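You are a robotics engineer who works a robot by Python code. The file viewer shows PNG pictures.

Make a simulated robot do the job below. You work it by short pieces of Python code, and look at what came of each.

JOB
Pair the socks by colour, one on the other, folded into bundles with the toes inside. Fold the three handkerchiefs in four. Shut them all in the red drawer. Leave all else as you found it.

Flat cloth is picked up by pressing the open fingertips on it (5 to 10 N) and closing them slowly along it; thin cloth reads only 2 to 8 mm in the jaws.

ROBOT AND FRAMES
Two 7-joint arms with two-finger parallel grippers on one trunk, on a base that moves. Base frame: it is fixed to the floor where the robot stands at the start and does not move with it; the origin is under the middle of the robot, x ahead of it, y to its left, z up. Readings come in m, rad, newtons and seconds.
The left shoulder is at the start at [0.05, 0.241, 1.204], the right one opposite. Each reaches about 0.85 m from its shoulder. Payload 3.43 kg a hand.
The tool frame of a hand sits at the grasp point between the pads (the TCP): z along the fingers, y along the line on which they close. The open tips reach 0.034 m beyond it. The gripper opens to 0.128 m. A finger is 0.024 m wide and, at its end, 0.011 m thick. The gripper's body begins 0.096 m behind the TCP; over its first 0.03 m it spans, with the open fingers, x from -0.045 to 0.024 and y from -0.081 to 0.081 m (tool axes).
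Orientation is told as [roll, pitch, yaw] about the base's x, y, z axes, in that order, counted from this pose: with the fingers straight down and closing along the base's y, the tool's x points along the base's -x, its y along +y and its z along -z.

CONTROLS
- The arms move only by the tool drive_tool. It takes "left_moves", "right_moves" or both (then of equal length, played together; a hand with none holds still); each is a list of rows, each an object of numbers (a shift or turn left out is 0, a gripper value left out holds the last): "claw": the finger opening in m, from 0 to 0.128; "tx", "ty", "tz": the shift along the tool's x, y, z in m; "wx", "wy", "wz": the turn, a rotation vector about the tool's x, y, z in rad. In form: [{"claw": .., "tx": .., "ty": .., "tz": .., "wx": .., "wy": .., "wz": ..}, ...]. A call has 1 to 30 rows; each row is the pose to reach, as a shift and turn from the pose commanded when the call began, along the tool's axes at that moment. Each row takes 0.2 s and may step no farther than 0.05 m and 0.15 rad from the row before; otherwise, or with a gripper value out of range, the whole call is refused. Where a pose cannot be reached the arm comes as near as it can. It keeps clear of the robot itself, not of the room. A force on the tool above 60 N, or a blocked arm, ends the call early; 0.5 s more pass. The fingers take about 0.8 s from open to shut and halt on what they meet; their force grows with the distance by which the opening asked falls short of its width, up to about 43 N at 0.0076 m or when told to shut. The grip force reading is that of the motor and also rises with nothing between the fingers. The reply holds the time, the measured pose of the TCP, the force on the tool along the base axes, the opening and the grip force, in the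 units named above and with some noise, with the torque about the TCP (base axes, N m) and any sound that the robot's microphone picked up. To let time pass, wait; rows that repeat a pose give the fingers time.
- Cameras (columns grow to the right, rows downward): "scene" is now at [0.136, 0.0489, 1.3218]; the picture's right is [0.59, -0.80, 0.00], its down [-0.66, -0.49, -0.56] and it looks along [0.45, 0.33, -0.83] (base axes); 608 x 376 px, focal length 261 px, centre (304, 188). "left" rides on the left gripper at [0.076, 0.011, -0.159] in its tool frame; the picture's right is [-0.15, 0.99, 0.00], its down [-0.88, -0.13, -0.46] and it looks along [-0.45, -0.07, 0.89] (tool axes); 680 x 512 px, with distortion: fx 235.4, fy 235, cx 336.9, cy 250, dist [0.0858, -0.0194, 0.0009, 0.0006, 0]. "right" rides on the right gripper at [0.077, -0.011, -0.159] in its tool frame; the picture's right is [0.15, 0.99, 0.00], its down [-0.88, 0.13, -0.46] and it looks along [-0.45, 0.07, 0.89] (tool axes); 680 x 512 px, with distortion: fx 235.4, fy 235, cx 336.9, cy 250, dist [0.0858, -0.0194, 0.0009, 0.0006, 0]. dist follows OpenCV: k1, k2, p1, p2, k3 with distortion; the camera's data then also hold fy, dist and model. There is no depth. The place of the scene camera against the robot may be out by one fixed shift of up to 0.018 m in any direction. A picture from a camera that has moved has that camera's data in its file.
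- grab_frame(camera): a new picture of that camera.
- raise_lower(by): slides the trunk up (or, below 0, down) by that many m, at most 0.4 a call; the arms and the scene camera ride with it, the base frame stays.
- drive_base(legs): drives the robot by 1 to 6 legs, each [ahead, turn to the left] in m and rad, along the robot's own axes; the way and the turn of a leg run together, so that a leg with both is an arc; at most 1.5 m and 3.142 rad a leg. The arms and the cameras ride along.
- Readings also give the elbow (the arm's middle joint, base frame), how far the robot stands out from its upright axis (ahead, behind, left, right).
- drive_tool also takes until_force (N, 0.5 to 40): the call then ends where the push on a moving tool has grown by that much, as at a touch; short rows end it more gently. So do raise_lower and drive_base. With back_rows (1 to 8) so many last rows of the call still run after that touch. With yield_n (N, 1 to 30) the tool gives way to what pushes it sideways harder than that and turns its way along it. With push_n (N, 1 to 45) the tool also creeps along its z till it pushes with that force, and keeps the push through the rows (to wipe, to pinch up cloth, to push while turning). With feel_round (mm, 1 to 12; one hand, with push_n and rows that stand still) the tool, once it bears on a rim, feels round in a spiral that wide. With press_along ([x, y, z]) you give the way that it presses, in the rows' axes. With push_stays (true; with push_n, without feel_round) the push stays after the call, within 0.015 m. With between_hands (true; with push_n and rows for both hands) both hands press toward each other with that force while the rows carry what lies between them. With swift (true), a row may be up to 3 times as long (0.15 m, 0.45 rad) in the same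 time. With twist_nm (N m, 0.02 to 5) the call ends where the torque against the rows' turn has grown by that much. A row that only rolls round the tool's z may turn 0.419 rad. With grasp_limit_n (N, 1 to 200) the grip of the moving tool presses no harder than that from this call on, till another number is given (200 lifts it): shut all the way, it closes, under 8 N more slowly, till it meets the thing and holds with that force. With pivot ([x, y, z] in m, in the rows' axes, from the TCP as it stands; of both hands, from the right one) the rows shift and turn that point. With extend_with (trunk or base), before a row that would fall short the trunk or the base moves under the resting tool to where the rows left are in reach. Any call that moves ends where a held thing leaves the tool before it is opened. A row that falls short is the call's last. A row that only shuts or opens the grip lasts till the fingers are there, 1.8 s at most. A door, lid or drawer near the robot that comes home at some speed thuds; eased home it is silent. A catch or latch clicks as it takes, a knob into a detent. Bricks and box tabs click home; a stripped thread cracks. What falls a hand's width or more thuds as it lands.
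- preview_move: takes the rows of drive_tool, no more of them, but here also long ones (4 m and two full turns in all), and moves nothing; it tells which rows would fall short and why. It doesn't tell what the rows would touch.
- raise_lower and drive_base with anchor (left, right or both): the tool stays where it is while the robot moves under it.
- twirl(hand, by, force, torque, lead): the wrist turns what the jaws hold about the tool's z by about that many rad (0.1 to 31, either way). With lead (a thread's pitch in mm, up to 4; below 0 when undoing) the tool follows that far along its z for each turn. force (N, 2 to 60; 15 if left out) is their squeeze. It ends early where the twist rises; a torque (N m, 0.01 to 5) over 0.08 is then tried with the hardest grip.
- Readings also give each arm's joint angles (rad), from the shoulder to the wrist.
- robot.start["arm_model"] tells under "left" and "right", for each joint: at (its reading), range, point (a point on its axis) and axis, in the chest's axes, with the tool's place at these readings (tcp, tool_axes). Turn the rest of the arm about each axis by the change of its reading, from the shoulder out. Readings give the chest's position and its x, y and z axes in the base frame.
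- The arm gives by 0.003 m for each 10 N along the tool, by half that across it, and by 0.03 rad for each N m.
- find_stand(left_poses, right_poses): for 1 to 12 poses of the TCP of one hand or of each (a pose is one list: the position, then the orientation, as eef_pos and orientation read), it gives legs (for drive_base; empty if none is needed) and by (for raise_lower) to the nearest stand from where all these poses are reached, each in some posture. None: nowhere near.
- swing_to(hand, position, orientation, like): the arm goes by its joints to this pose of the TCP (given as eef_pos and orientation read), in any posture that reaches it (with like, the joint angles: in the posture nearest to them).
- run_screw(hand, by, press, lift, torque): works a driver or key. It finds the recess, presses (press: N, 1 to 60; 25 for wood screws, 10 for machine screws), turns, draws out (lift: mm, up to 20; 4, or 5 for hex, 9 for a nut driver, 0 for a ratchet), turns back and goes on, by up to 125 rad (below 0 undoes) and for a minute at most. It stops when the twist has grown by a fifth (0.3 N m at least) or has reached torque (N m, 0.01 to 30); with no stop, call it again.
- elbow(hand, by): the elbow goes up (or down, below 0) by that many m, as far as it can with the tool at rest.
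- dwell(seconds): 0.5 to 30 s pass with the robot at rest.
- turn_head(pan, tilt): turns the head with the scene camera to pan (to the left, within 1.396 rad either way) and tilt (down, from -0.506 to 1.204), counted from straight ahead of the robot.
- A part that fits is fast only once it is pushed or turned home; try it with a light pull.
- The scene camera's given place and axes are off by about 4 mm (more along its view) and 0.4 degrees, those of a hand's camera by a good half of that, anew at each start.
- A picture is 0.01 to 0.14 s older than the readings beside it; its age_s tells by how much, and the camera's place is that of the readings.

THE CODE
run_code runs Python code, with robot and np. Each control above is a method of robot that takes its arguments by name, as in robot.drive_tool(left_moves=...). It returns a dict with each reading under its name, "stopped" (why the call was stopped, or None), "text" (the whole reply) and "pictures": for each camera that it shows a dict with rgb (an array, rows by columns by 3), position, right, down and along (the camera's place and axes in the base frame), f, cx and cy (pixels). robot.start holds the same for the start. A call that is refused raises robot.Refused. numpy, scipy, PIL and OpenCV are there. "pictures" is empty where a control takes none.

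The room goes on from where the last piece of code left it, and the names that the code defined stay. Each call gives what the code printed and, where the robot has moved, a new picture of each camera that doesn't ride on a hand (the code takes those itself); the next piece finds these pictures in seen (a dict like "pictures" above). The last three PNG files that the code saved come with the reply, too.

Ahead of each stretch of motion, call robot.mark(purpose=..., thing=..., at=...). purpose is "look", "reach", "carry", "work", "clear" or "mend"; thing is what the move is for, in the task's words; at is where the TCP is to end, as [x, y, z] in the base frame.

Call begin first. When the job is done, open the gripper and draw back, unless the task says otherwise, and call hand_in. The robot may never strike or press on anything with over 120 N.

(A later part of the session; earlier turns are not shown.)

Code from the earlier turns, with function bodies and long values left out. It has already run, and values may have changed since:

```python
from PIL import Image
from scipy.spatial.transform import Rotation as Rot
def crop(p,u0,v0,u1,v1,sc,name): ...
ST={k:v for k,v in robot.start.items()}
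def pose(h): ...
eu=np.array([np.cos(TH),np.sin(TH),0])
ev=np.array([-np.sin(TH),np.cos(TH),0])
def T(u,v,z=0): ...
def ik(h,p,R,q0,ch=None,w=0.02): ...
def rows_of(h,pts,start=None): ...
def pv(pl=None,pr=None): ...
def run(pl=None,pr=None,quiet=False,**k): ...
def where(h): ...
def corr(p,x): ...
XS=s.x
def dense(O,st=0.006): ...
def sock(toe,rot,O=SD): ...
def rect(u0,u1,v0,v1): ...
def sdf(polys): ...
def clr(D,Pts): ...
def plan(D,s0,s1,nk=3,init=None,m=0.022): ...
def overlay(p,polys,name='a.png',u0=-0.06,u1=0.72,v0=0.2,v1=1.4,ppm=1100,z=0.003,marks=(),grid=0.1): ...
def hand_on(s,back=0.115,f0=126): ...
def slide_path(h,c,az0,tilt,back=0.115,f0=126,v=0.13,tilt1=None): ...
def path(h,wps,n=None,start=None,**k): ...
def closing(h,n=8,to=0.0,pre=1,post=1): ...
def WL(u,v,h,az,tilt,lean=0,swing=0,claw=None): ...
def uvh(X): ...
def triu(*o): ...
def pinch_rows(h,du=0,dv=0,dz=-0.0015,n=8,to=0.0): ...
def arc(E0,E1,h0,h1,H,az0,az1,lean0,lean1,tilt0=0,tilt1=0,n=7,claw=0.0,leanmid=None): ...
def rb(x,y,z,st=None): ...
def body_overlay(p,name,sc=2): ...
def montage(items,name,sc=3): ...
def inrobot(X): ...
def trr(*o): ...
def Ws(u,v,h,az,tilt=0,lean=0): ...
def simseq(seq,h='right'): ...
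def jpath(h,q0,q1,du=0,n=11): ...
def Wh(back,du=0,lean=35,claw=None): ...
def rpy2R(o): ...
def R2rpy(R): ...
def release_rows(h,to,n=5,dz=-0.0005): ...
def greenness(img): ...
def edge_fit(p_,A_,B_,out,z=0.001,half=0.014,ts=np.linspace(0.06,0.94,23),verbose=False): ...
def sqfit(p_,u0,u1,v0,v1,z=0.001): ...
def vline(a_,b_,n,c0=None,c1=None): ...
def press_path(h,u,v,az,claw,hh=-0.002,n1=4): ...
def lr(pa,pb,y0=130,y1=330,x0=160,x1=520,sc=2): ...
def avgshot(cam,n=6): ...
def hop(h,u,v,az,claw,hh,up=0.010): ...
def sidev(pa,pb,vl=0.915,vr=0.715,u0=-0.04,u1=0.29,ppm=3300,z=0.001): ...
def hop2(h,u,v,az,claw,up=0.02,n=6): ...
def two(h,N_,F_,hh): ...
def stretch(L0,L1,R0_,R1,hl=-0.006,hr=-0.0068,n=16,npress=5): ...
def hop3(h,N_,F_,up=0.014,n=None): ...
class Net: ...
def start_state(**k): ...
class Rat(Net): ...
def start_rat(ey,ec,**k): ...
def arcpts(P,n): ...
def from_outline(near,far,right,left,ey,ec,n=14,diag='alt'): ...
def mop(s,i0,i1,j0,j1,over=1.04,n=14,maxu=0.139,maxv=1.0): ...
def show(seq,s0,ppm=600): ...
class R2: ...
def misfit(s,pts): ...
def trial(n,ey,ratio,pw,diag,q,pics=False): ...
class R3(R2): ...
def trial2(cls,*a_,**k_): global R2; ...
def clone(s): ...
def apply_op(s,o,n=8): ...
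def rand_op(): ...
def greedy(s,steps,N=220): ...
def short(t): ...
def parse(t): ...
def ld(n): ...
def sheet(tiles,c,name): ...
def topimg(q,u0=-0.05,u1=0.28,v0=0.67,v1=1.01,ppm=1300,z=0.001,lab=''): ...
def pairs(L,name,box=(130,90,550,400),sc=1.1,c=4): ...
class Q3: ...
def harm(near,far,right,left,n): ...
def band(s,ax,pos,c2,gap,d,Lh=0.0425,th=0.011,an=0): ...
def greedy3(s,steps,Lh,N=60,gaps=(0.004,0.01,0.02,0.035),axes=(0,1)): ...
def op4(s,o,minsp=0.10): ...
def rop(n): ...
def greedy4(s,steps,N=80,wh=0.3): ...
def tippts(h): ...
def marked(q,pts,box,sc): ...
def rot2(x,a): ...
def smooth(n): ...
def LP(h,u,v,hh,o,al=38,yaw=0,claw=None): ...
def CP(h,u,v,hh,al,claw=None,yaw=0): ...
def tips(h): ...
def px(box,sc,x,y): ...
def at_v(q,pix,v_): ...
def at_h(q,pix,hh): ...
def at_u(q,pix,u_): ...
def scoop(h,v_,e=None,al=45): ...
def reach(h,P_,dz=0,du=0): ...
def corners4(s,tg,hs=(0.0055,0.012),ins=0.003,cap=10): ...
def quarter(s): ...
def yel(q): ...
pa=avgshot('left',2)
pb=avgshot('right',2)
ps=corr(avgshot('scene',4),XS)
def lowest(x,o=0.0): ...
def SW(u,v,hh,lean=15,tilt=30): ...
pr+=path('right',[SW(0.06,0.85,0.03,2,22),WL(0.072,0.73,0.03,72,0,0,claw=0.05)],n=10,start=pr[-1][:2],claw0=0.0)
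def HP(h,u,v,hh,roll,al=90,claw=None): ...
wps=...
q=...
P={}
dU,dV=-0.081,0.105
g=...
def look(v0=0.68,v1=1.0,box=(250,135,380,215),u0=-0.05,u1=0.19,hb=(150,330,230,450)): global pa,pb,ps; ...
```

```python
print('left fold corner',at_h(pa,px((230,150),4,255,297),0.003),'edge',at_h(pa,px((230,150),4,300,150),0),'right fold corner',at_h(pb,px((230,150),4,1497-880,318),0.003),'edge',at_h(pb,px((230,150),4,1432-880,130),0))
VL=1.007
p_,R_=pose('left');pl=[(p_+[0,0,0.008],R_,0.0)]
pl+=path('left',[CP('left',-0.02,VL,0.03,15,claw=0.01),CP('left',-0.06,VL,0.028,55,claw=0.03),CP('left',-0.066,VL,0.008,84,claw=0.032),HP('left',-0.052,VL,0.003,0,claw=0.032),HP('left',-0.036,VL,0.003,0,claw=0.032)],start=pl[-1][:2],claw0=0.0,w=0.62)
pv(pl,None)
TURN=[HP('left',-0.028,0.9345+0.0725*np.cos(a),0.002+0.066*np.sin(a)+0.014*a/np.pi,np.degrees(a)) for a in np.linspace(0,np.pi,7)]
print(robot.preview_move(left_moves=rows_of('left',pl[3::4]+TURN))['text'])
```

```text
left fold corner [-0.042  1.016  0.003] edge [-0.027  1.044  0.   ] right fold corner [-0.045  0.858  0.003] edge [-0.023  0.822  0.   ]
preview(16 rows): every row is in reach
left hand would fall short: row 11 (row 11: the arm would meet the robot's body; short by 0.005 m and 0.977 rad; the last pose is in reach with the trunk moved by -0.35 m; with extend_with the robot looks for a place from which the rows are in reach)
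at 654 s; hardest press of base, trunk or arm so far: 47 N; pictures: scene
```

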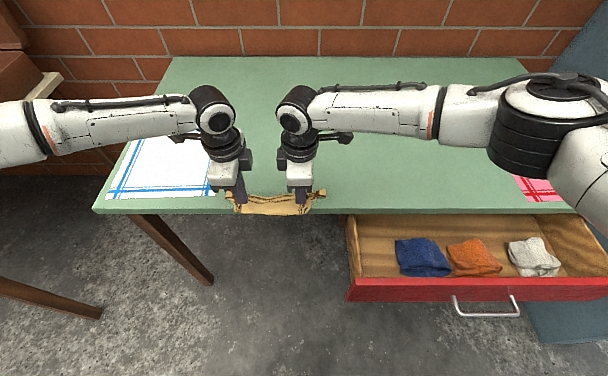

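```python
def HP2(h,u,v,hh,roll,pitch=0,yaw=0,claw=None):
    """level pose rolled about u, then fingers pitched down and yawed to the left"""
    x=HP(h,u,v,hh,roll);A=Rot.from_euler('z',np.radians(yaw))*Rot.from_rotvec(ev*np.radians(pitch));t=T(u,v,hh);return (t+A.apply(x[0]-t),A.as_matrix()@x[1],claw)
def turn(pitch,yaw,vm=0.937,r0=0.069,n=7,hend=0.016):
    return [HP2('left',-0.028,vm+r0*np.cos(a),0.002+0.06*np.sin(a)+(hend-0.002)*a/np.pi,np.degrees(a),pitch*max(0,a/np.pi*2-1),yaw*max(0,a/np.pi*2-1)) for a in np.linspace(0,np.pi,n)]
for pitch,yaw in((0,0),(10,0),(20,0),(0,-4),(0,-8),(10,-4)):
    W_=turn(pitch,yaw)+[HP2('left',-0.052,0.868,0.022,180,pitch,yaw)]
    print(pitch,yaw,robot.preview_move(left_moves=rows_of('left',pl[3::4]+W_))['text'][:150])
```

```text
0 0 left hand would fall short: row 11, 12 (row 11: the arm would meet the robot's body; short by 0.004 m and 0.855 rad; the last pose is in reach with th
10 0 left hand would fall short: row 11, 12 (row 11: the arm would meet the robot's body; short by 0.001 m and 0.244 rad; the last pose is in reach with th
20 0 left hand would fall short: row 11 (row 11: the arm would meet the robot's body; short by 0.005 m and 1.134 rad; the last pose is in reach with the tr
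0 -4 left hand would fall short: row 11 (row 11: the arm would meet the robot's body; short by 0.002 m and 0.384 rad; the last pose is in reach with the tr
0 -8 left hand would fall short: row 11, 12 (row 11: the arm would meet the robot's body; short by 0.004 m and 0.733 rad; the last pose is in reach with th
10 -4 left hand would fall short: row 11, 12 (row 11: the arm would meet the robot's body; short by 0.001 m and 0.192 rad; the last pose is in reach with th
at 654 s; hardest press of base, trunk or arm so far: 47 N; pictures: scene
```

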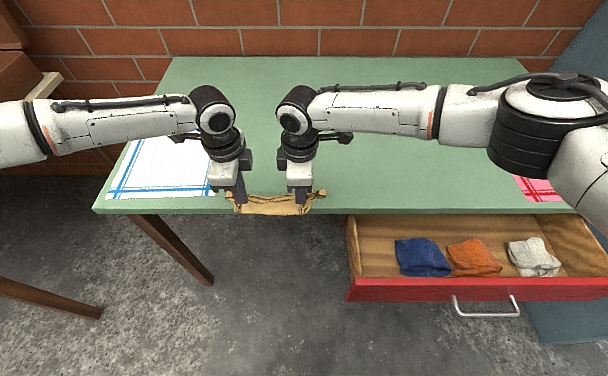

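```python
AWAY=CP('right',0.05,0.76,0.05,0,claw=0.04)
for pitch,yaw in((0,0),(10,0),(10,-4)):
    W_=pl[3::4]+turn(pitch,yaw)+[HP2('left',-0.052,0.868,0.022,180,pitch,yaw)]
    print(pitch,yaw,robot.preview_move(left_moves=rows_of('left',W_),right_moves=rows_of('right',[AWAY]*len(W_)))['text'][:150])
```

```text
0 0 left hand would fall short: row 11, 12 (row 11: the arm would meet the robot's body; short by 0.004 m and 0.873 rad; the last pose is in reach with th
10 0 left hand would fall short: row 11, 12 (row 11: the arm would meet the robot's body; short by 0.006 m and 1.257 rad; the last pose is in reach with th
10 -4 left hand would fall short: row 11, 12 (row 11: the arm would meet the robot's body; short by 0.001 m and 0.175 rad; the last pose is in reach with th
at 654 s; hardest press of base, trunk or arm so far: 47 N; pictures: scene
```

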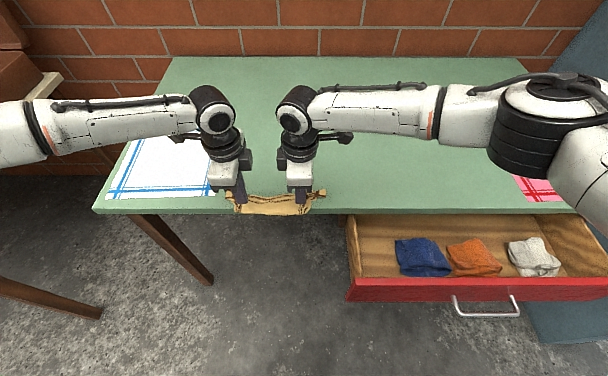

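```python
def test(rollend,pitch,yaw,vend,uend=-0.028,back=0.022):
    vm=(1.006+vend)/2;r0=(1.006-vend)/2
    W_=pl[3::4]+[HP2('left',-0.028+(uend+0.028)*a/np.pi,vm+r0*np.cos(a),0.002+0.06*np.sin(a)+0.014*a/np.pi,rollend*a/np.pi,pitch*max(0,a/np.pi*2-1),yaw*max(0,a/np.pi*2-1)) for a in np.linspace(0,np.pi,13)]+[HP2('left',uend-back,vend,0.022,rollend,pitch,yaw)]
    t=robot.preview_move(left_moves=rows_of('left',W_),right_moves=rows_of('right',[AWAY]*len(W_)))['text'];return t[:110].replace('left hand would fall short','')
for a_ in [(180,0,0,0.868),(160,0,0,0.868),(150,0,0,0.868),(180,0,0,0.885),(180,0,-15,0.868),(180,25,0,0.868),(165,20,0,0.868),(165,10,-10,0.868),(180,0,0,0.868,0.0),(180,0,0,0.868,0.03)]:
    print(a_,test(*a_))
```

```text
(180, 0, 0, 0.868) : row 17 (row 17: the arm would meet the robot's body; short by 0.001 m and 0.541 ra
(160, 0, 0, 0.868) every row is in reach
(150, 0, 0, 0.868) every row is in reach
(180, 0, 0, 0.885) : row 17, 18 (row 17: the arm would meet the robot's body; short by 0.002 m and 0.82
(180, 0, -15, 0.868) : row 17, 18 (row 17: the arm would meet the robot's body; short by 0.001 m and 0.69
(180, 25, 0, 0.868) : row 17 (row 17: the arm would meet the robot's body; short by 0.002 m and 1.134 ra
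(165, 20, 0, 0.868) every row is in reach
(165, 10, -10, 0.868) every row is in reach
(180, 0, 0, 0.868, 0.0) : row 17 (row 17: the arm would meet the robot's body; short by 0.001 m and 0.384 ra
(180, 0, 0, 0.868, 0.03) : row 17 (row 17: the arm would meet the robot's body; short by 0.001 m and 0.244 ra
at 654 s; hardest press of base, trunk or arm so far: 47 N; pictures: scene
```

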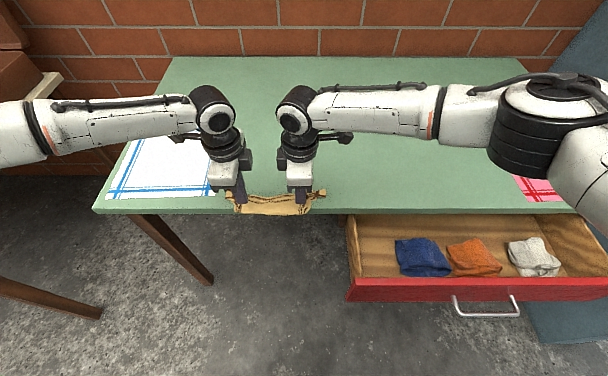

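```python
VL=1.006
p_,R_=pose('left');pl=[(p_+[0,0,0.008],R_,0.0)]
pl+=path('left',[CP('left',-0.02,VL,0.03,15,claw=0.01),CP('left',-0.06,VL,0.028,55,claw=0.03),CP('left',-0.066,VL,0.008,84,claw=0.032),HP('left',-0.054,VL,0.003,0,claw=0.032),HP('left',-0.038,VL,0.003,0,claw=0.032)],start=pl[-1][:2],claw0=0.0,w=0.62)
robot.mark(purpose='reach',thing='yellow handkerchief',at=list(map(float,HP('left',-0.03,VL,0.002,0)[0])))
r=run(pl,None);print(tips('left'))
pa=avgshot('left',3);Image.fromarray(marked(pa,np.r_[tippts('left'),[T(-0.026,v_,0) for v_ in np.arange(0.9,1.06,0.02)]],(260,170,440,310),6)).save('a.png')
ps=corr(avgshot('scene',4),XS);crop(ps,200,150,340,235,7,'c.png')
```

```text
t=657.6 stopped=None
  left [0.4276, 1.0385, 0.7794] [1.566, 0.004, -1.487] F [1.7, -2.3, 0.3] open 0.0331 gf 0.0 q [0.663, 0.539, -2.053, 1.593, -1.012, -1.658, 0.679] elb [0.191, 1.241, 0.983]
  right [0.508, 0.9018, 0.8147] [-0.005, 0.002, 1.651] F [3.0, -1.0, 6.0] open 0.0 gf 33.7 q [1.389, 0.024, -1.827, 1.112, 1.513, -1.257, -0.44] elb [0.387, 0.642, 1.144]
  > left joints allow a turn about the tool's z of: [3.84, -2.443]
  > hardest press of base, trunk or arm so far: 47 N
  > stops so far: 1
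(array([-0.04 ,  1.008, -0.017]), array([-0.04 ,  1.008,  0.016]))
at 658 s; hardest press of base, trunk or arm so far: 47 N; pictures: scene, a.png, c.png
```

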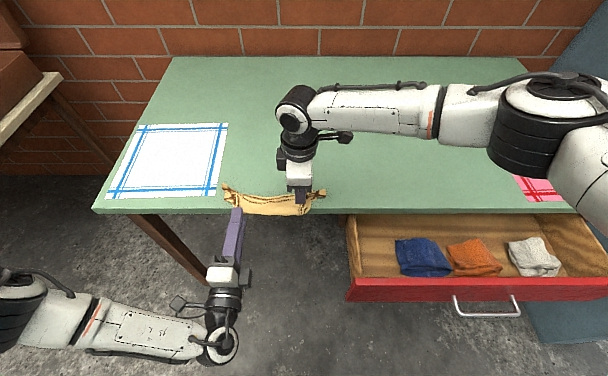

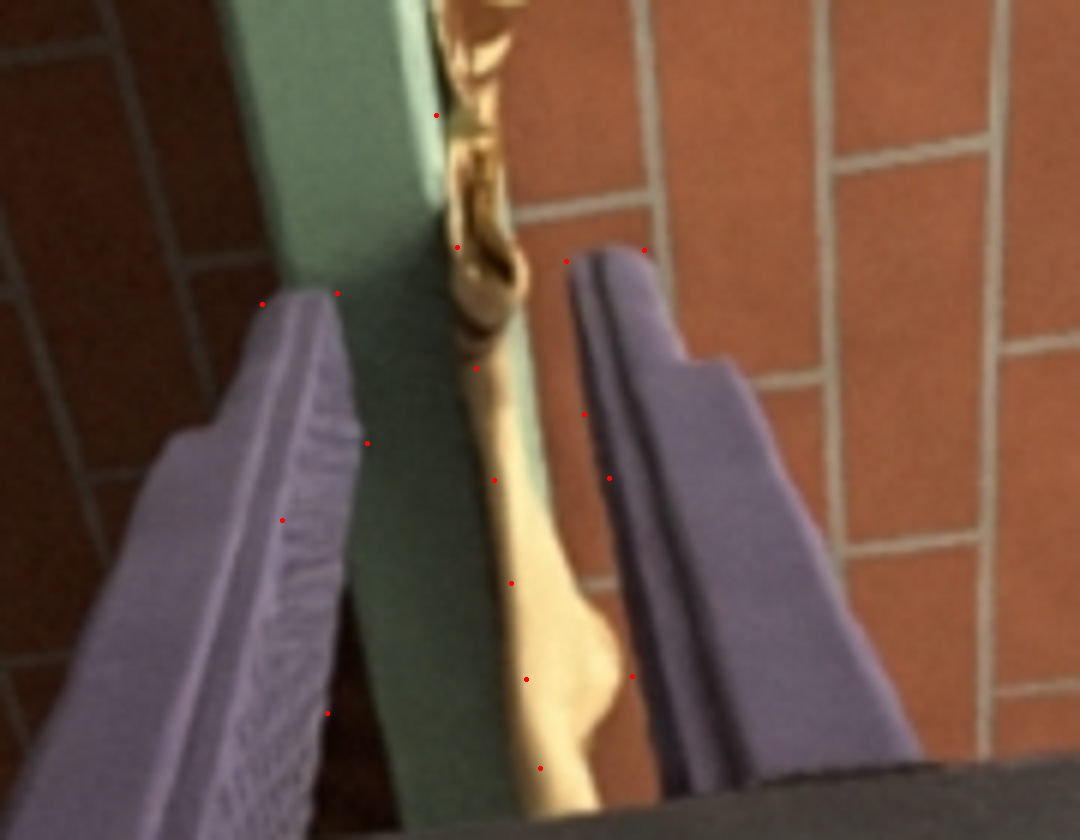

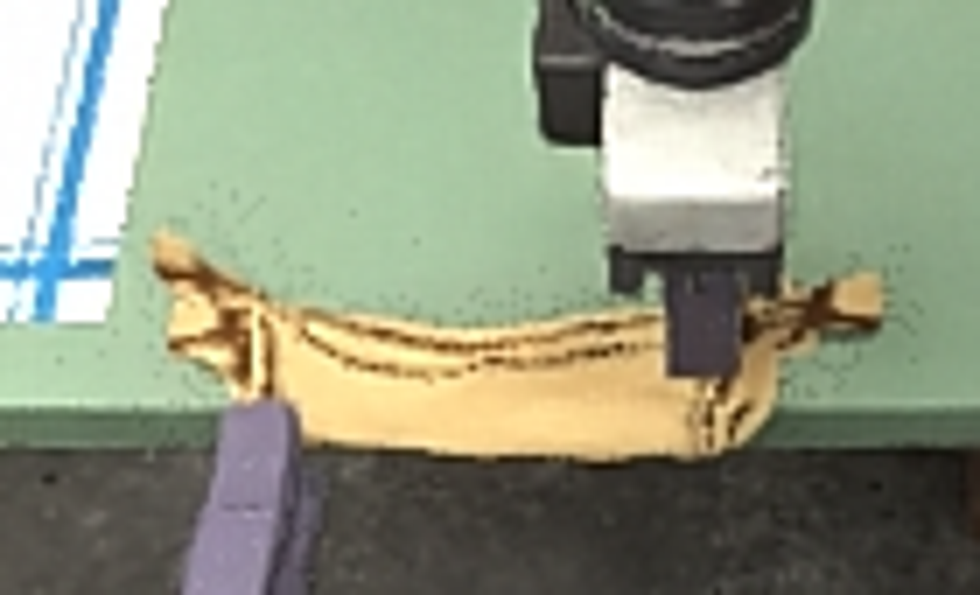

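```python
g0=HP('left',-0.029,VL,0.002,0)
pl=[HP('left',-0.034,VL,0.002,0,claw=0.03),HP('left',-0.030,VL,0.002,0,claw=0.02),(*g0[:2],0.008),(*g0[:2],0.0),(*g0[:2],0.0),(*g0[:2],0.0)]
r=run(pl,None)
def TP(f,vend=0.868,hend=0.016):
    a=np.pi*f;return HP2('left',-0.029,(VL+vend)/2+(VL-vend)/2*np.cos(a),0.002+0.056*np.sin(a)+(hend-0.002)*f,165*f)
if 0.001<ST['left_opening']<0.008:
    n=18;fs=0.74*np.interp(np.arange(1,n+1),[0,2,n-2,n],[0,0.065,0.935,1]);pl=[TP(f) for f in fs]
    p_,R_=pose('right');pr=[(p_,R_,0.0)]*8+[(p_+[0,0,0.007],R_,0.0)]
    pr+=path('right',[CP('right',0.01,0.85,0.025,0,claw=0.01),CP('right',0.05,0.79,0.045,0,claw=0.04)],n=9,start=pr[-1][:2],claw0=0.0)
    t=pv(pl,pr)
    if 'short' not in t:
        robot.mark(purpose='work',thing='yellow handkerchief',at=list(map(float,TP(1)[0])))
        r=run(pl,pr);look(0.77,1.1,(200,150,340,235),-0.07,0.12,(130,350,200,470))
```

```text
t=659.3 stopped=None
  left [0.4382, 1.0374, 0.7821] [1.569, -0.002, -1.487] F [0.1, -1.0, 0.5] open 0.0022 gf 24.1 q [0.675, 0.534, -2.037, 1.583, -1.004, -1.637, 0.682] elb [0.194, 1.24, 0.984]
  right [0.508, 0.9018, 0.8147] [-0.005, 0.002, 1.651] F [3.0, -1.1, 6.1] open 0.0 gf 33.1 q [1.388, 0.023, -1.827, 1.112, 1.513, -1.257, -0.44] elb [0.387, 0.642, 1.144]
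  > left joints allow a turn about the tool's z of: [3.84, -2.443]
  > hardest press of base, trunk or arm so far: 47 N
  > stops so far: 1
preview(18 rows): every row is in reach
t=663.5 stopped=None
  left [0.4492, 0.9214, 0.8336] [-1.564, 1.011, 1.656] F [0.9, -1.7, 1.0] open 0.0022 gf 23.9 q [0.737, 0.274, -2.005, 1.63, -0.866, -1.745, -1.688] elb [0.233, 1.167, 0.976]
  right [0.5691, 0.8311, 0.8563] [0.003, -0.002, 1.658] F [1.6, 0.0, 2.4] open 0.0389 gf 0.0 q [1.464, 0.164, -1.794, 1.054, 1.602, -1.312, -0.67] elb [0.394, 0.6, 1.169]
  > left joints allow a turn about the tool's z of: [1.745, -4.887]
  > right joints allow a turn about the tool's z of: [3.665, -2.269]
  > hardest press of base, trunk or arm so far: 47 N
  > stops so far: 1
at 665 s; hardest press of base, trunk or arm so far: 47 N; pictures: scene, lr.png, c.png, a.png
```

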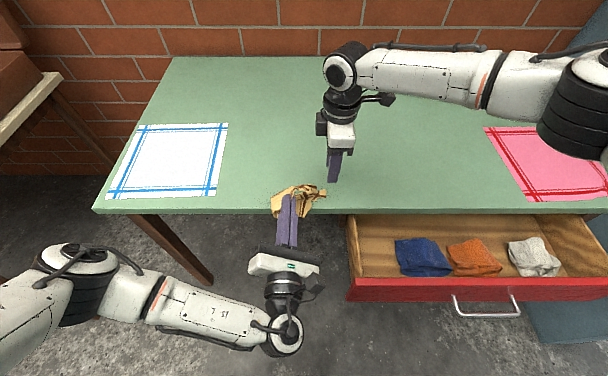

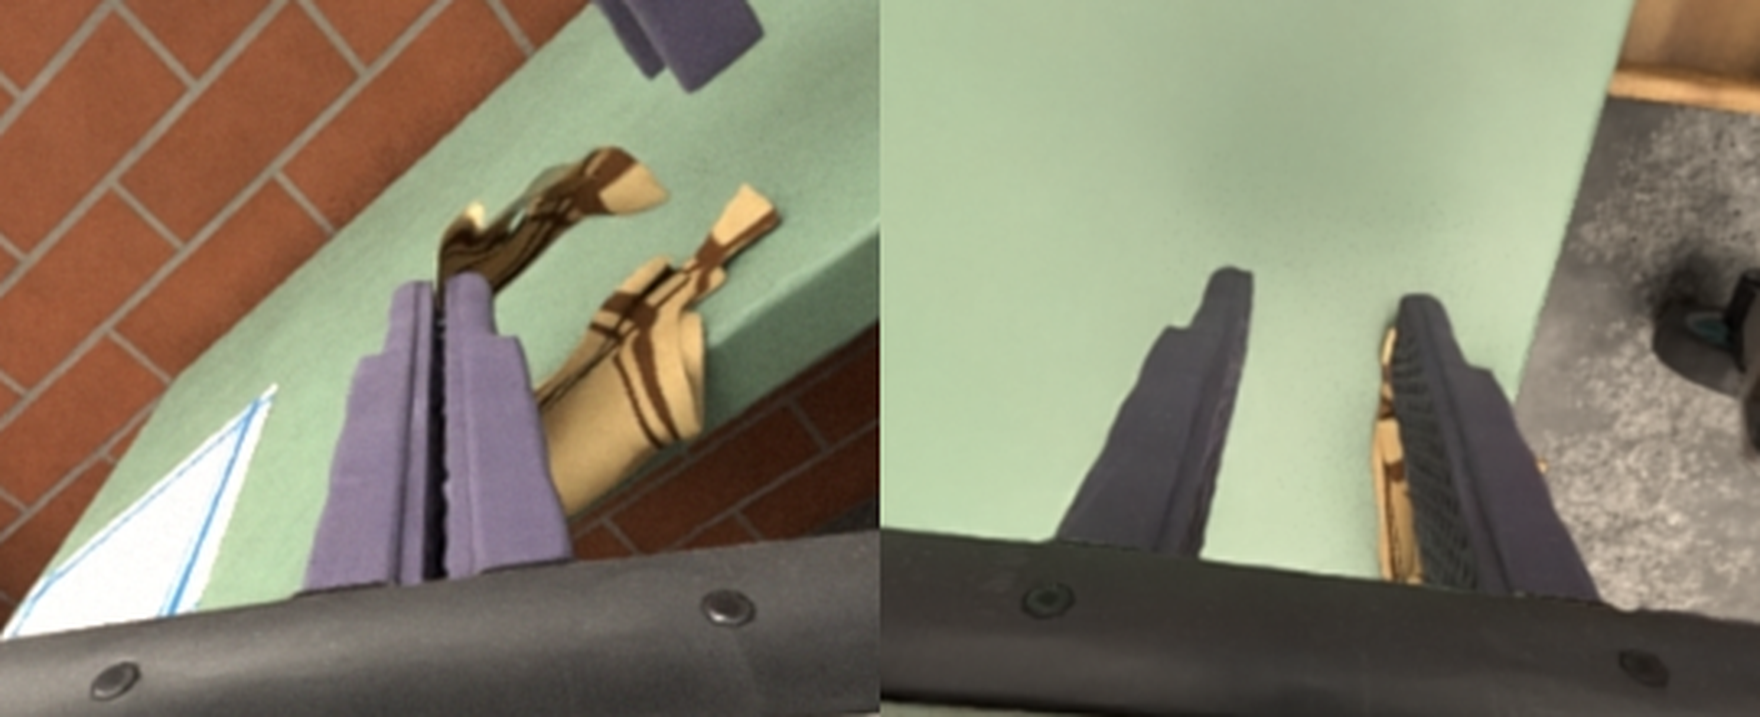

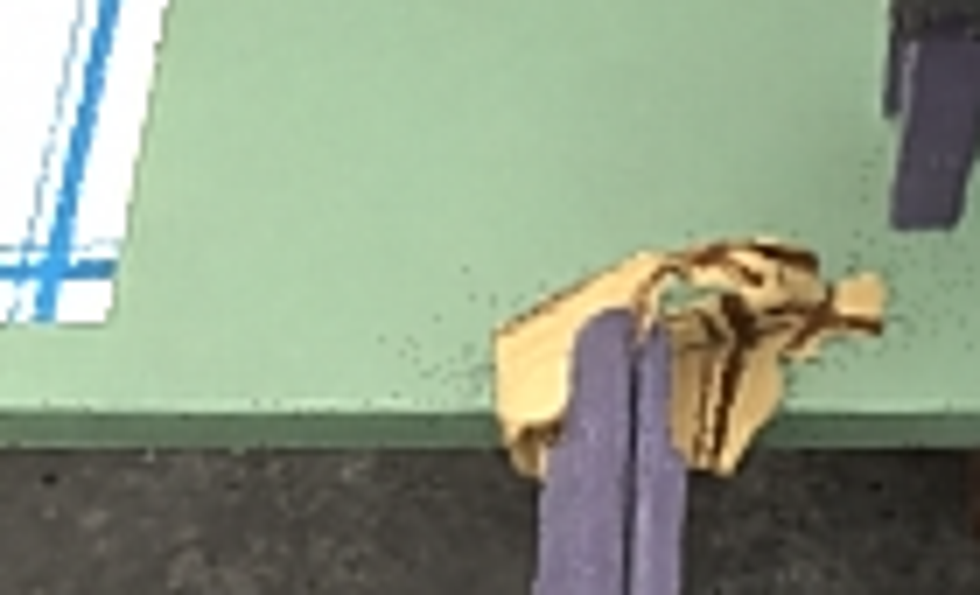

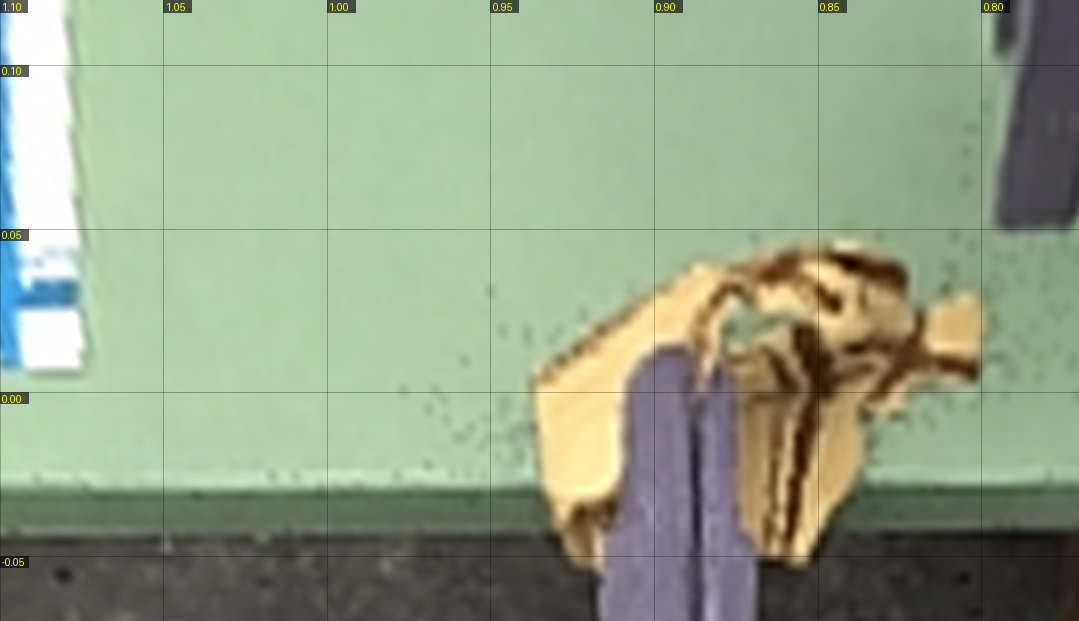

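```python
pa=avgshot('left',5);ps=corr(avgshot('scene',8),XS)
crop(pa,310,150,460,300,7,'a.png');crop(ps,262,172,332,226,14,'c.png')
```

```text
at 665 s; hardest press of base, trunk or arm so far: 47 N; pictures: a.png, c.png
```

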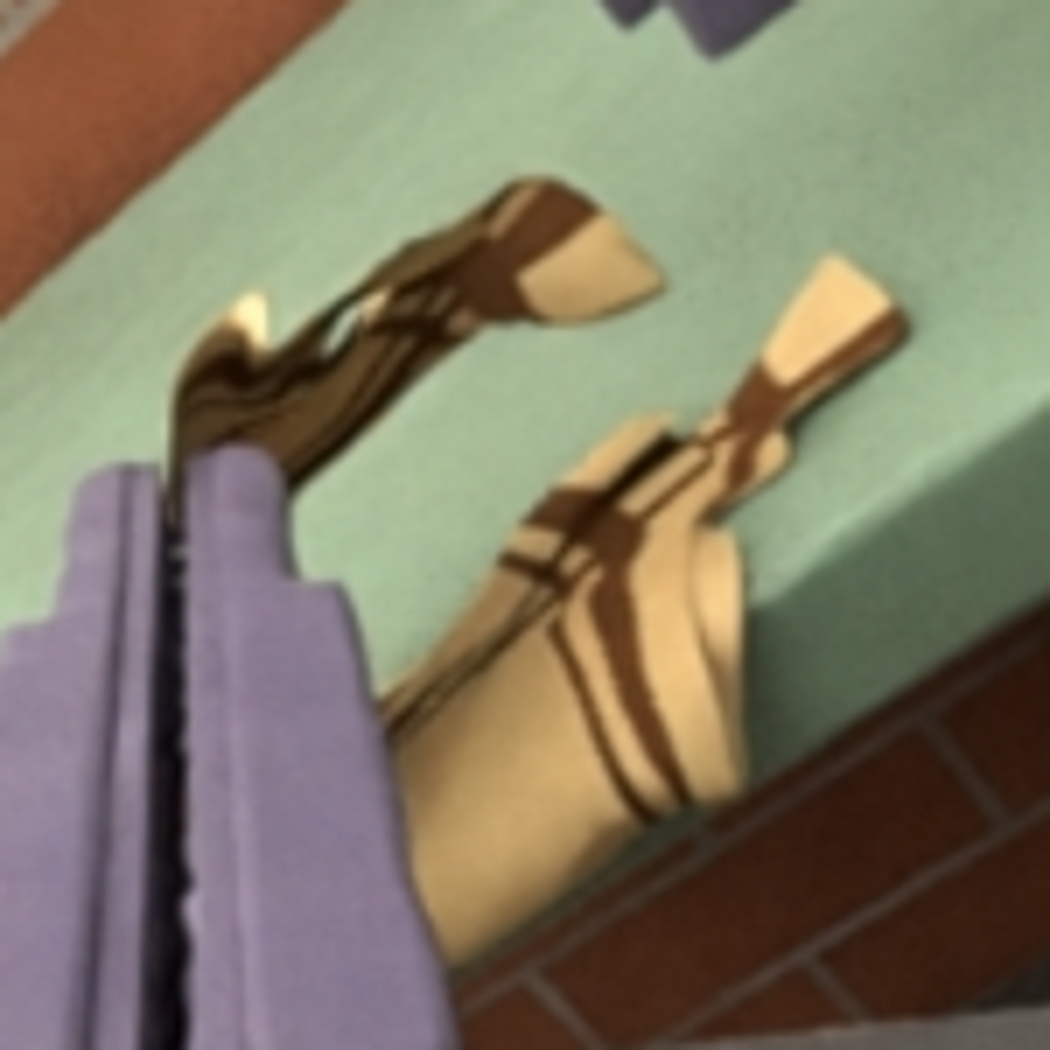

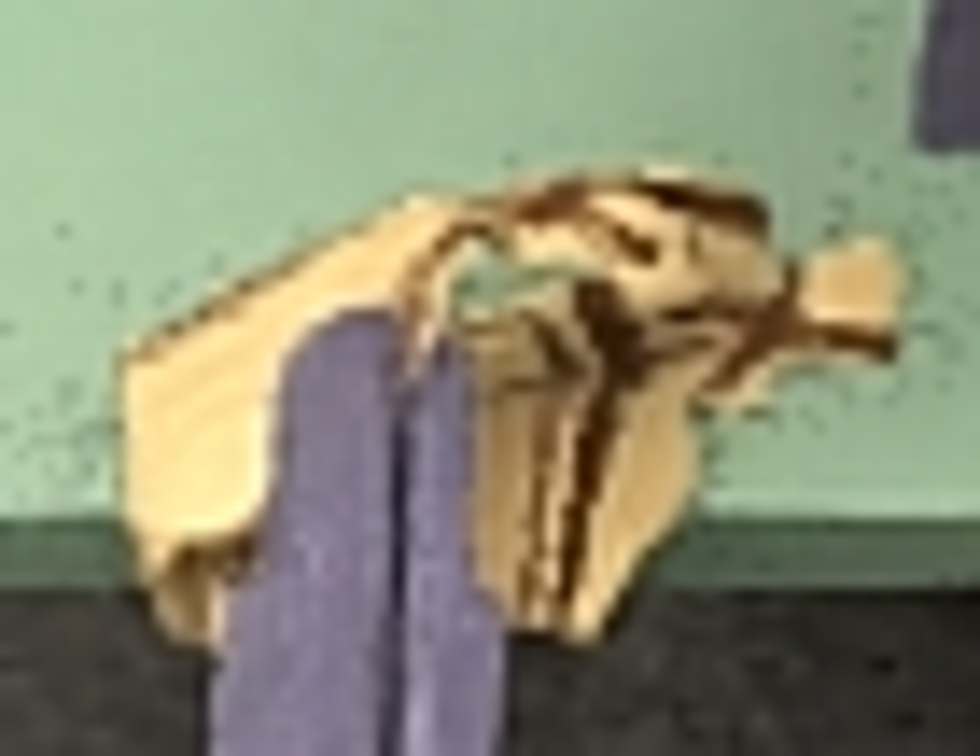

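```python
bl=(310,150);bs=(262,172)
for nm,a_,b_ in(('tip',(665,280),(785,300)),('tip2',(665,280),(765,215)),('bend',(540,178),(650,178)),('notch',(255,295),(440,270)),('FR tip',(835,257),(885,243)),('R fold corner',(740,795),(590,640))):
    print(nm,triu((pa,*px(bl,7,*a_)),(ps,*px(bs,14,*b_))))
print(where('left'),tips('left'))
```

```text
tip (array([-0.006,  0.824,  0.036]), [0.0017, 0.0017])
tip2 (array([0.017, 0.824, 0.027]), [0.0004, 0.0004])
bend (array([0.005, 0.838, 0.054]), [0.0075, 0.0075])
notch (array([-0.025,  0.871,  0.072]), [0.0069, 0.0069])
FR tip (array([0.022, 0.803, 0.012]), [0.0004, 0.0004])
R fold corner (array([-0.047,  0.855, -0.008]), [0.0006, 0.0006])
[-0.0283  0.8948  0.045 ] (array([-0.028,  0.89 ,  0.054]), array([-0.028,  0.889,  0.053]))
at 665 s; hardest press of base, trunk or arm so far: 47 N; pictures: none, as the robot has not moved
```

```python
pl=path('left',[HP2('left',-0.029,0.873,0.047,129),HP2('left',-0.029,0.866,0.035,135),HP2('left',-0.029,0.868,0.021,142),HP2('left',-0.029,0.869,0.014,150)],n=9)
pv(pl,None);r=run(pl,None);look(0.77,1.1,(240,160,350,230),-0.07,0.12,(130,350,200,470))
```

```text
preview(9 rows): every row is in reach
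t=666.8 stopped=None
  left [0.45, 0.9006, 0.7933] [-1.567, 0.52, 1.658] F [1.2, -1.4, 1.1] open 0.0022 gf 23.7 q [0.681, 0.154, -2.035, 1.405, -0.845, -1.723, -2.08] elb [0.226, 1.13, 0.961]
  right [0.569, 0.8312, 0.8562] [0.003, -0.002, 1.658] F [1.8, -0.6, 2.3] open 0.0389 gf 0.0 q [1.464, 0.162, -1.794, 1.054, 1.6, -1.311, -0.67] elb [0.394, 0.6, 1.169]
  > left joints allow a turn about the tool's z of: [1.222, -5.236]
  > hardest press of base, trunk or arm so far: 47 N
  > stops so far: 1
at 669 s; hardest press of base, trunk or arm so far: 47 N; pictures: scene, lr.png, c.png, a.png
```

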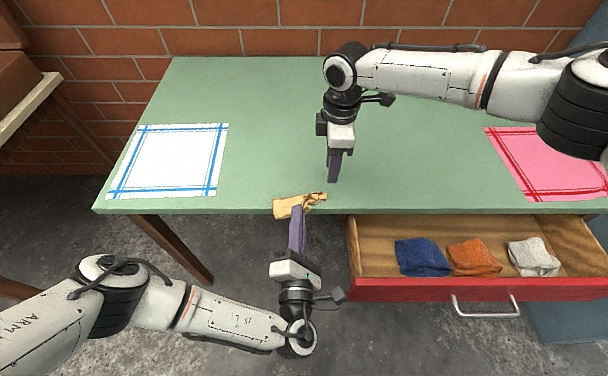

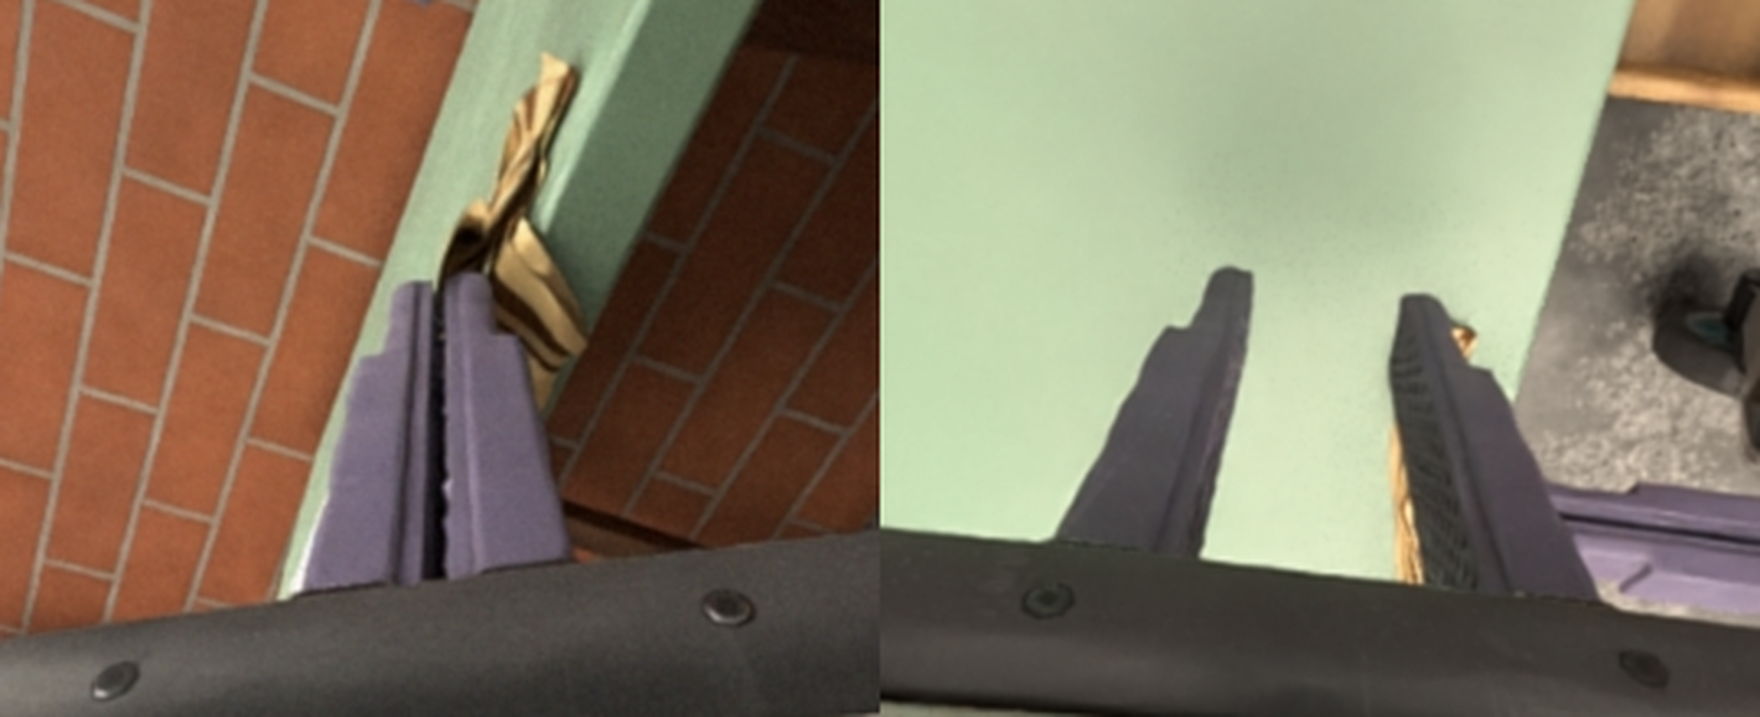

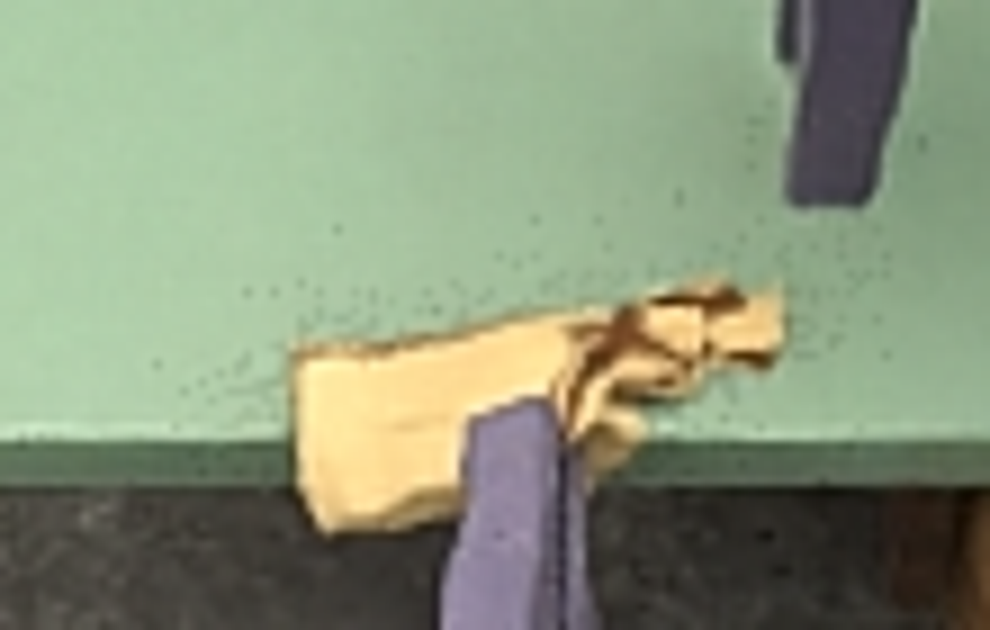

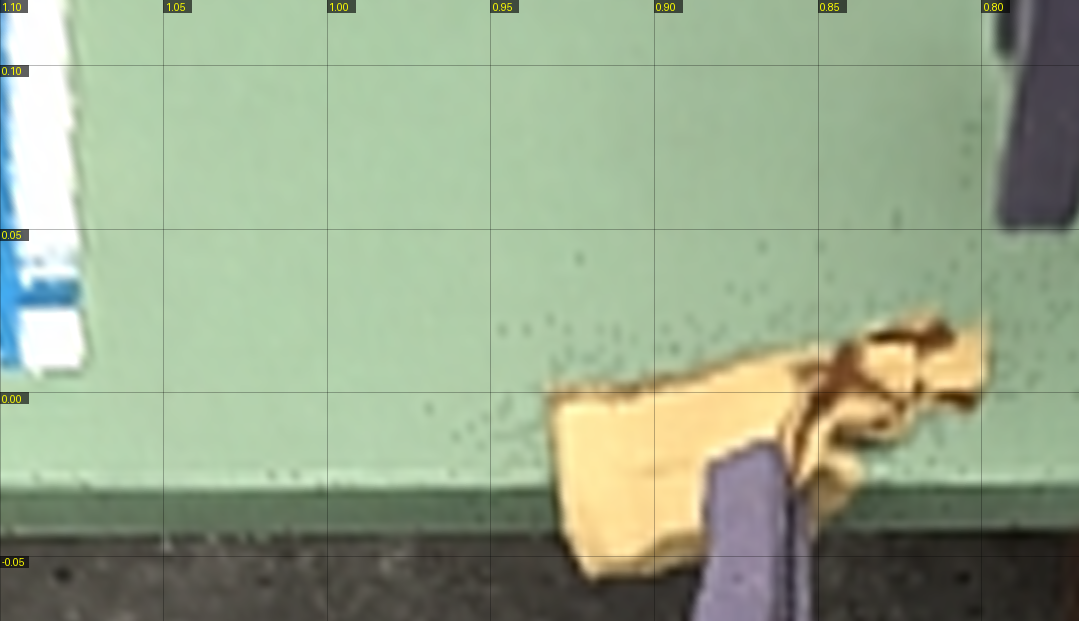

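```python
pc=(0.002,0.838);a_=CP('right',*pc,0.016,0,claw=0.0);g=CP('right',*pc,-0.0012,0,claw=0.0)
pr=path('right',[CP('right',0.012,0.828,0.03,0,claw=0.0),a_],n=7)+vline(a_,g,4,0.0,0.0)+[g]*4
pr+=[CP('right',pc[0]+0.076*s_,pc[1]-0.038*s_,-0.0012,0,claw=0.0) for s_ in smooth(11)]
p_,R_=pose('left');pl=[(p_,R_,0.0)]*12
pl+=[HP2('left',-0.029,0.870,0.016,150,claw=0.008),HP2('left',-0.029,0.871,0.018,150,claw=0.016),HP2('left',-0.031,0.872,0.019,150,claw=0.02),HP2('left',-0.037,0.872,0.019,150,claw=0.022)]
pl+=path('left',[HP2('left',-0.052,0.875,0.02,145,claw=0.022),HP2('left',-0.052,0.91,0.045,85,claw=0.025)],n=len(pr)-len(pl),start=pl[-1][:2],claw0=0.022)
print(len(pl),len(pr));t=pv(pl,pr)
if 'short' not in t and len(pl)==len(pr):
    robot.mark(purpose='work',thing='yellow handkerchief',at=list(map(float,pr[-1][0])))
    r=run(pl,pr);look(0.72,1.0,(250,150,360,220),-0.05,0.15,(130,350,200,470))
```

```text
26 26
preview(26 rows): every row is in reach
t=674.4 stopped=None
  left [0.4231, 0.9408, 0.8252] [1.574, 1.484, -1.484] F [0.0, -3.9, 0.8] open 0.0259 gf 0.3 q [0.55, 0.38, -1.848, 1.67, -1.072, -1.66, -1.107] elb [0.182, 1.194, 0.952]
  right [0.5963, 0.8446, 0.8154] [0.0, -0.003, 1.651] F [-0.1, -0.7, 4.9] open 0.0 gf 33.4 q [1.363, 0.002, -1.78, 0.707, 1.595, -1.276, -0.838] elb [0.385, 0.649, 1.138]
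  > left joints allow a turn about the tool's z of: [2.094, -4.189]
  > right joints allow a turn about the tool's z of: [3.84, -2.094]
  > hardest press of base, trunk or arm so far: 47 N
  > stops so far: 1
at 674 s; hardest press of base, trunk or arm so far: 47 N; pictures: scene, lr.png, c.png, a.png
```

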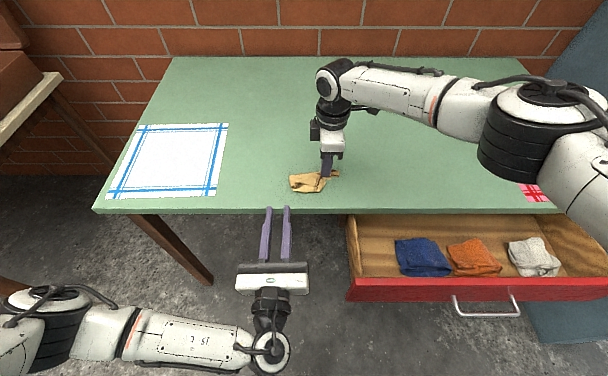

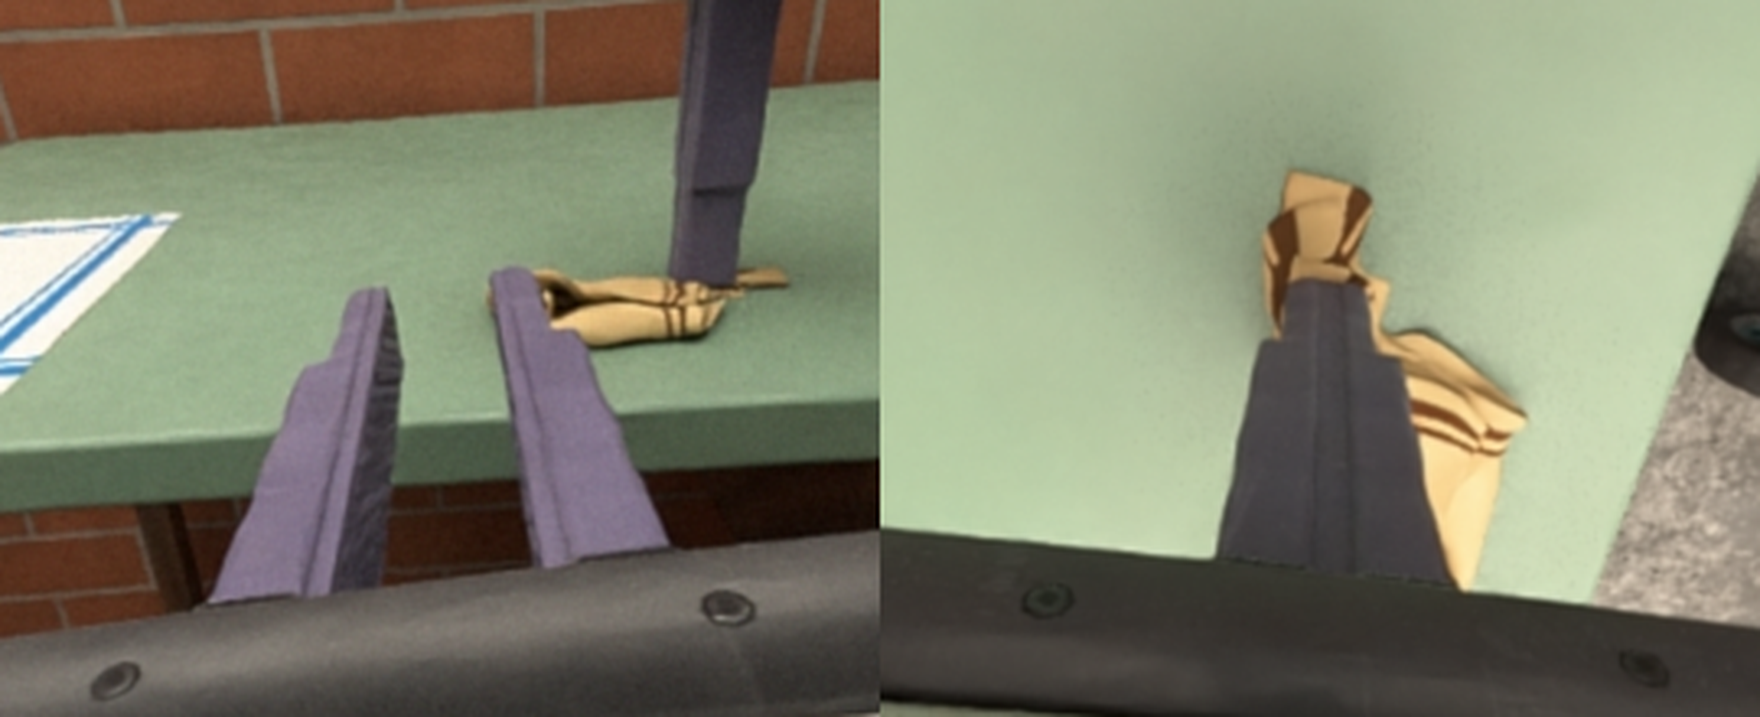

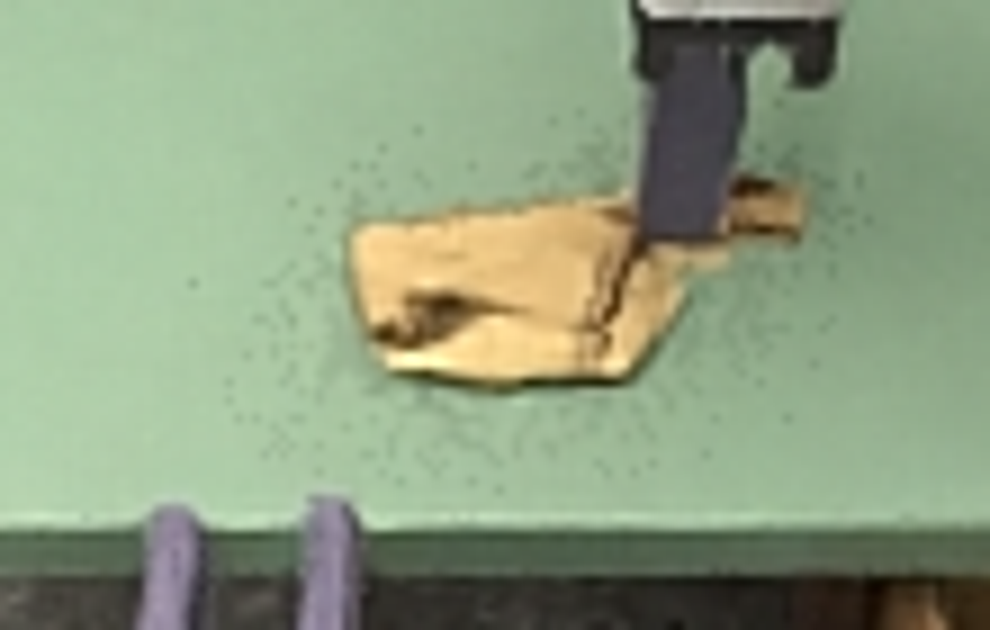

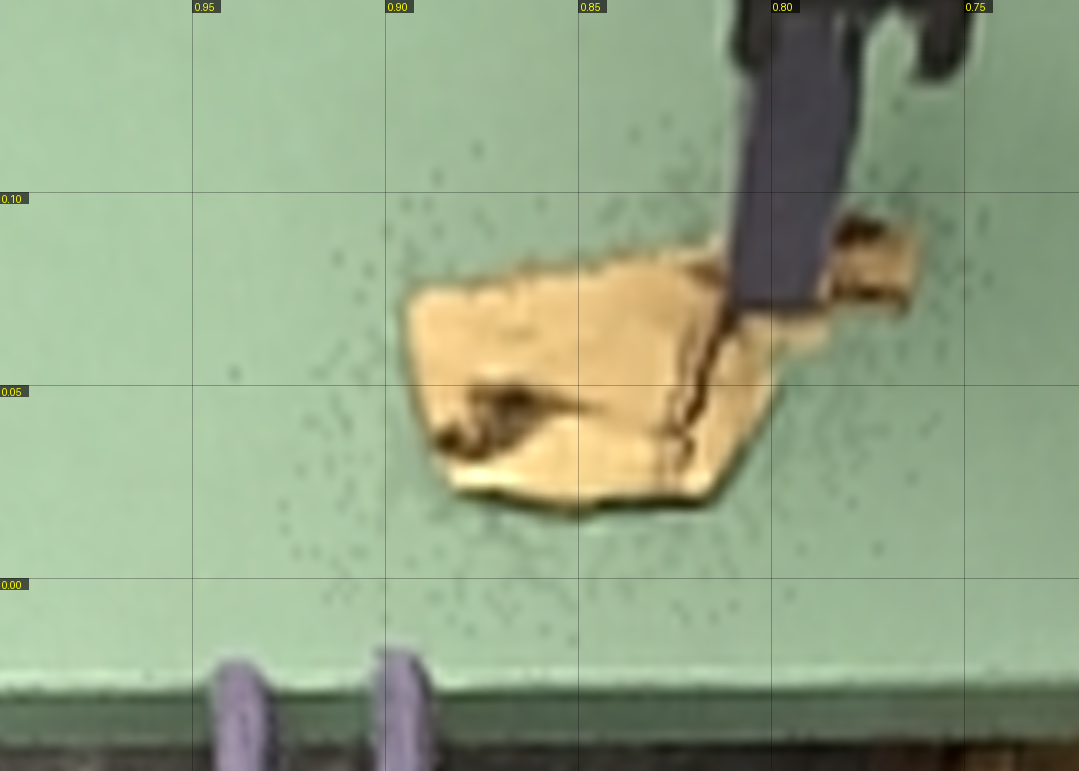

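```python
def harm2(near,far,right,left,n=17):
    return harm(near,far,right,left,n)
# packet: i along u (0 = first crease), j along v (0 = open end, last = second crease)
GK=harm2(near=[(0.020,0.815),(0.018,0.85),(0.022,0.893)],far=[(0.09,0.772),(0.083,0.82),(0.073,0.86),(0.068,0.90)],right=[(0.020,0.815),(0.05,0.802),(0.068,0.785),(0.09,0.772)],left=[(0.022,0.893),(0.068,0.90)])
K1=Q3(GK,0.1325,0.1325)
def pad(c,mv,along='u',an=0): return (np.array(c),(0.0055,0.012) if along=='u' else (0.012,0.0055),an,np.array(mv))
def c4(s,U=0.137,V=0.125,ins=(0.005,0.002),cap=10):
    G=s.G();cs=np.array([G[0,0],G[-1,0],G[0,-1],G[-1,-1]]);I=np.array([(1,1),(-1,1),(1,-1),(-1,-1)]);P=cs+I*ins;c=P.mean(0);Q=c-I*[U/2,V/2]
    s.op([pad(p_,q_-p_) for p_,q_ in zip(P,Q)],cap=cap)
tiles=[K1.img(lab='now')]
s=K1.copy();s.op([pad((0.03,0.822),(0,-0.024),'v'),pad((0.03,0.886),(0,0.024),'v')],cap=10);tiles.append(s.img(lab='A v'));c4(s);tiles.append(s.img(lab='A 4c'));SA=s.copy()
c4(s,ins=(0.002,0.0),V=0.13);tiles.append(s.img(lab='A 4c2'))
s=K1.copy();c4(s);tiles.append(s.img(lab='4c only'))
s=K1.copy()
for k_ in range(5):
    G=s.G();i=[8,4,12,2,14][k_];x=G[i,5:].mean(0);band(s,0,x[0],0.855,0.008,0.016);
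tiles.append(s.img(lab='B L1'));c4(s);tiles.append(s.img(lab='B 4c'))
s=K1.copy();band(s,0,0.046,0.855,0.028,0.06);tiles.append(s.img(lab='one L1'));c4(s);tiles.append(s.img(lab='4c'))
s=K1.copy();s.op([pad((0.03,0.822),(0,-0.024),'v'),pad((0.03,0.886),(0,0.024),'v')],cap=10);band(s,0,0.043,0.855,0.028,0.06);c4(s);tiles.append(s.img(lab='v L1 4c'))
sheet(tiles,5,'sim.png')
```

```text
at 674 s; hardest press of base, trunk or arm so far: 47 N; pictures: sim.png
```

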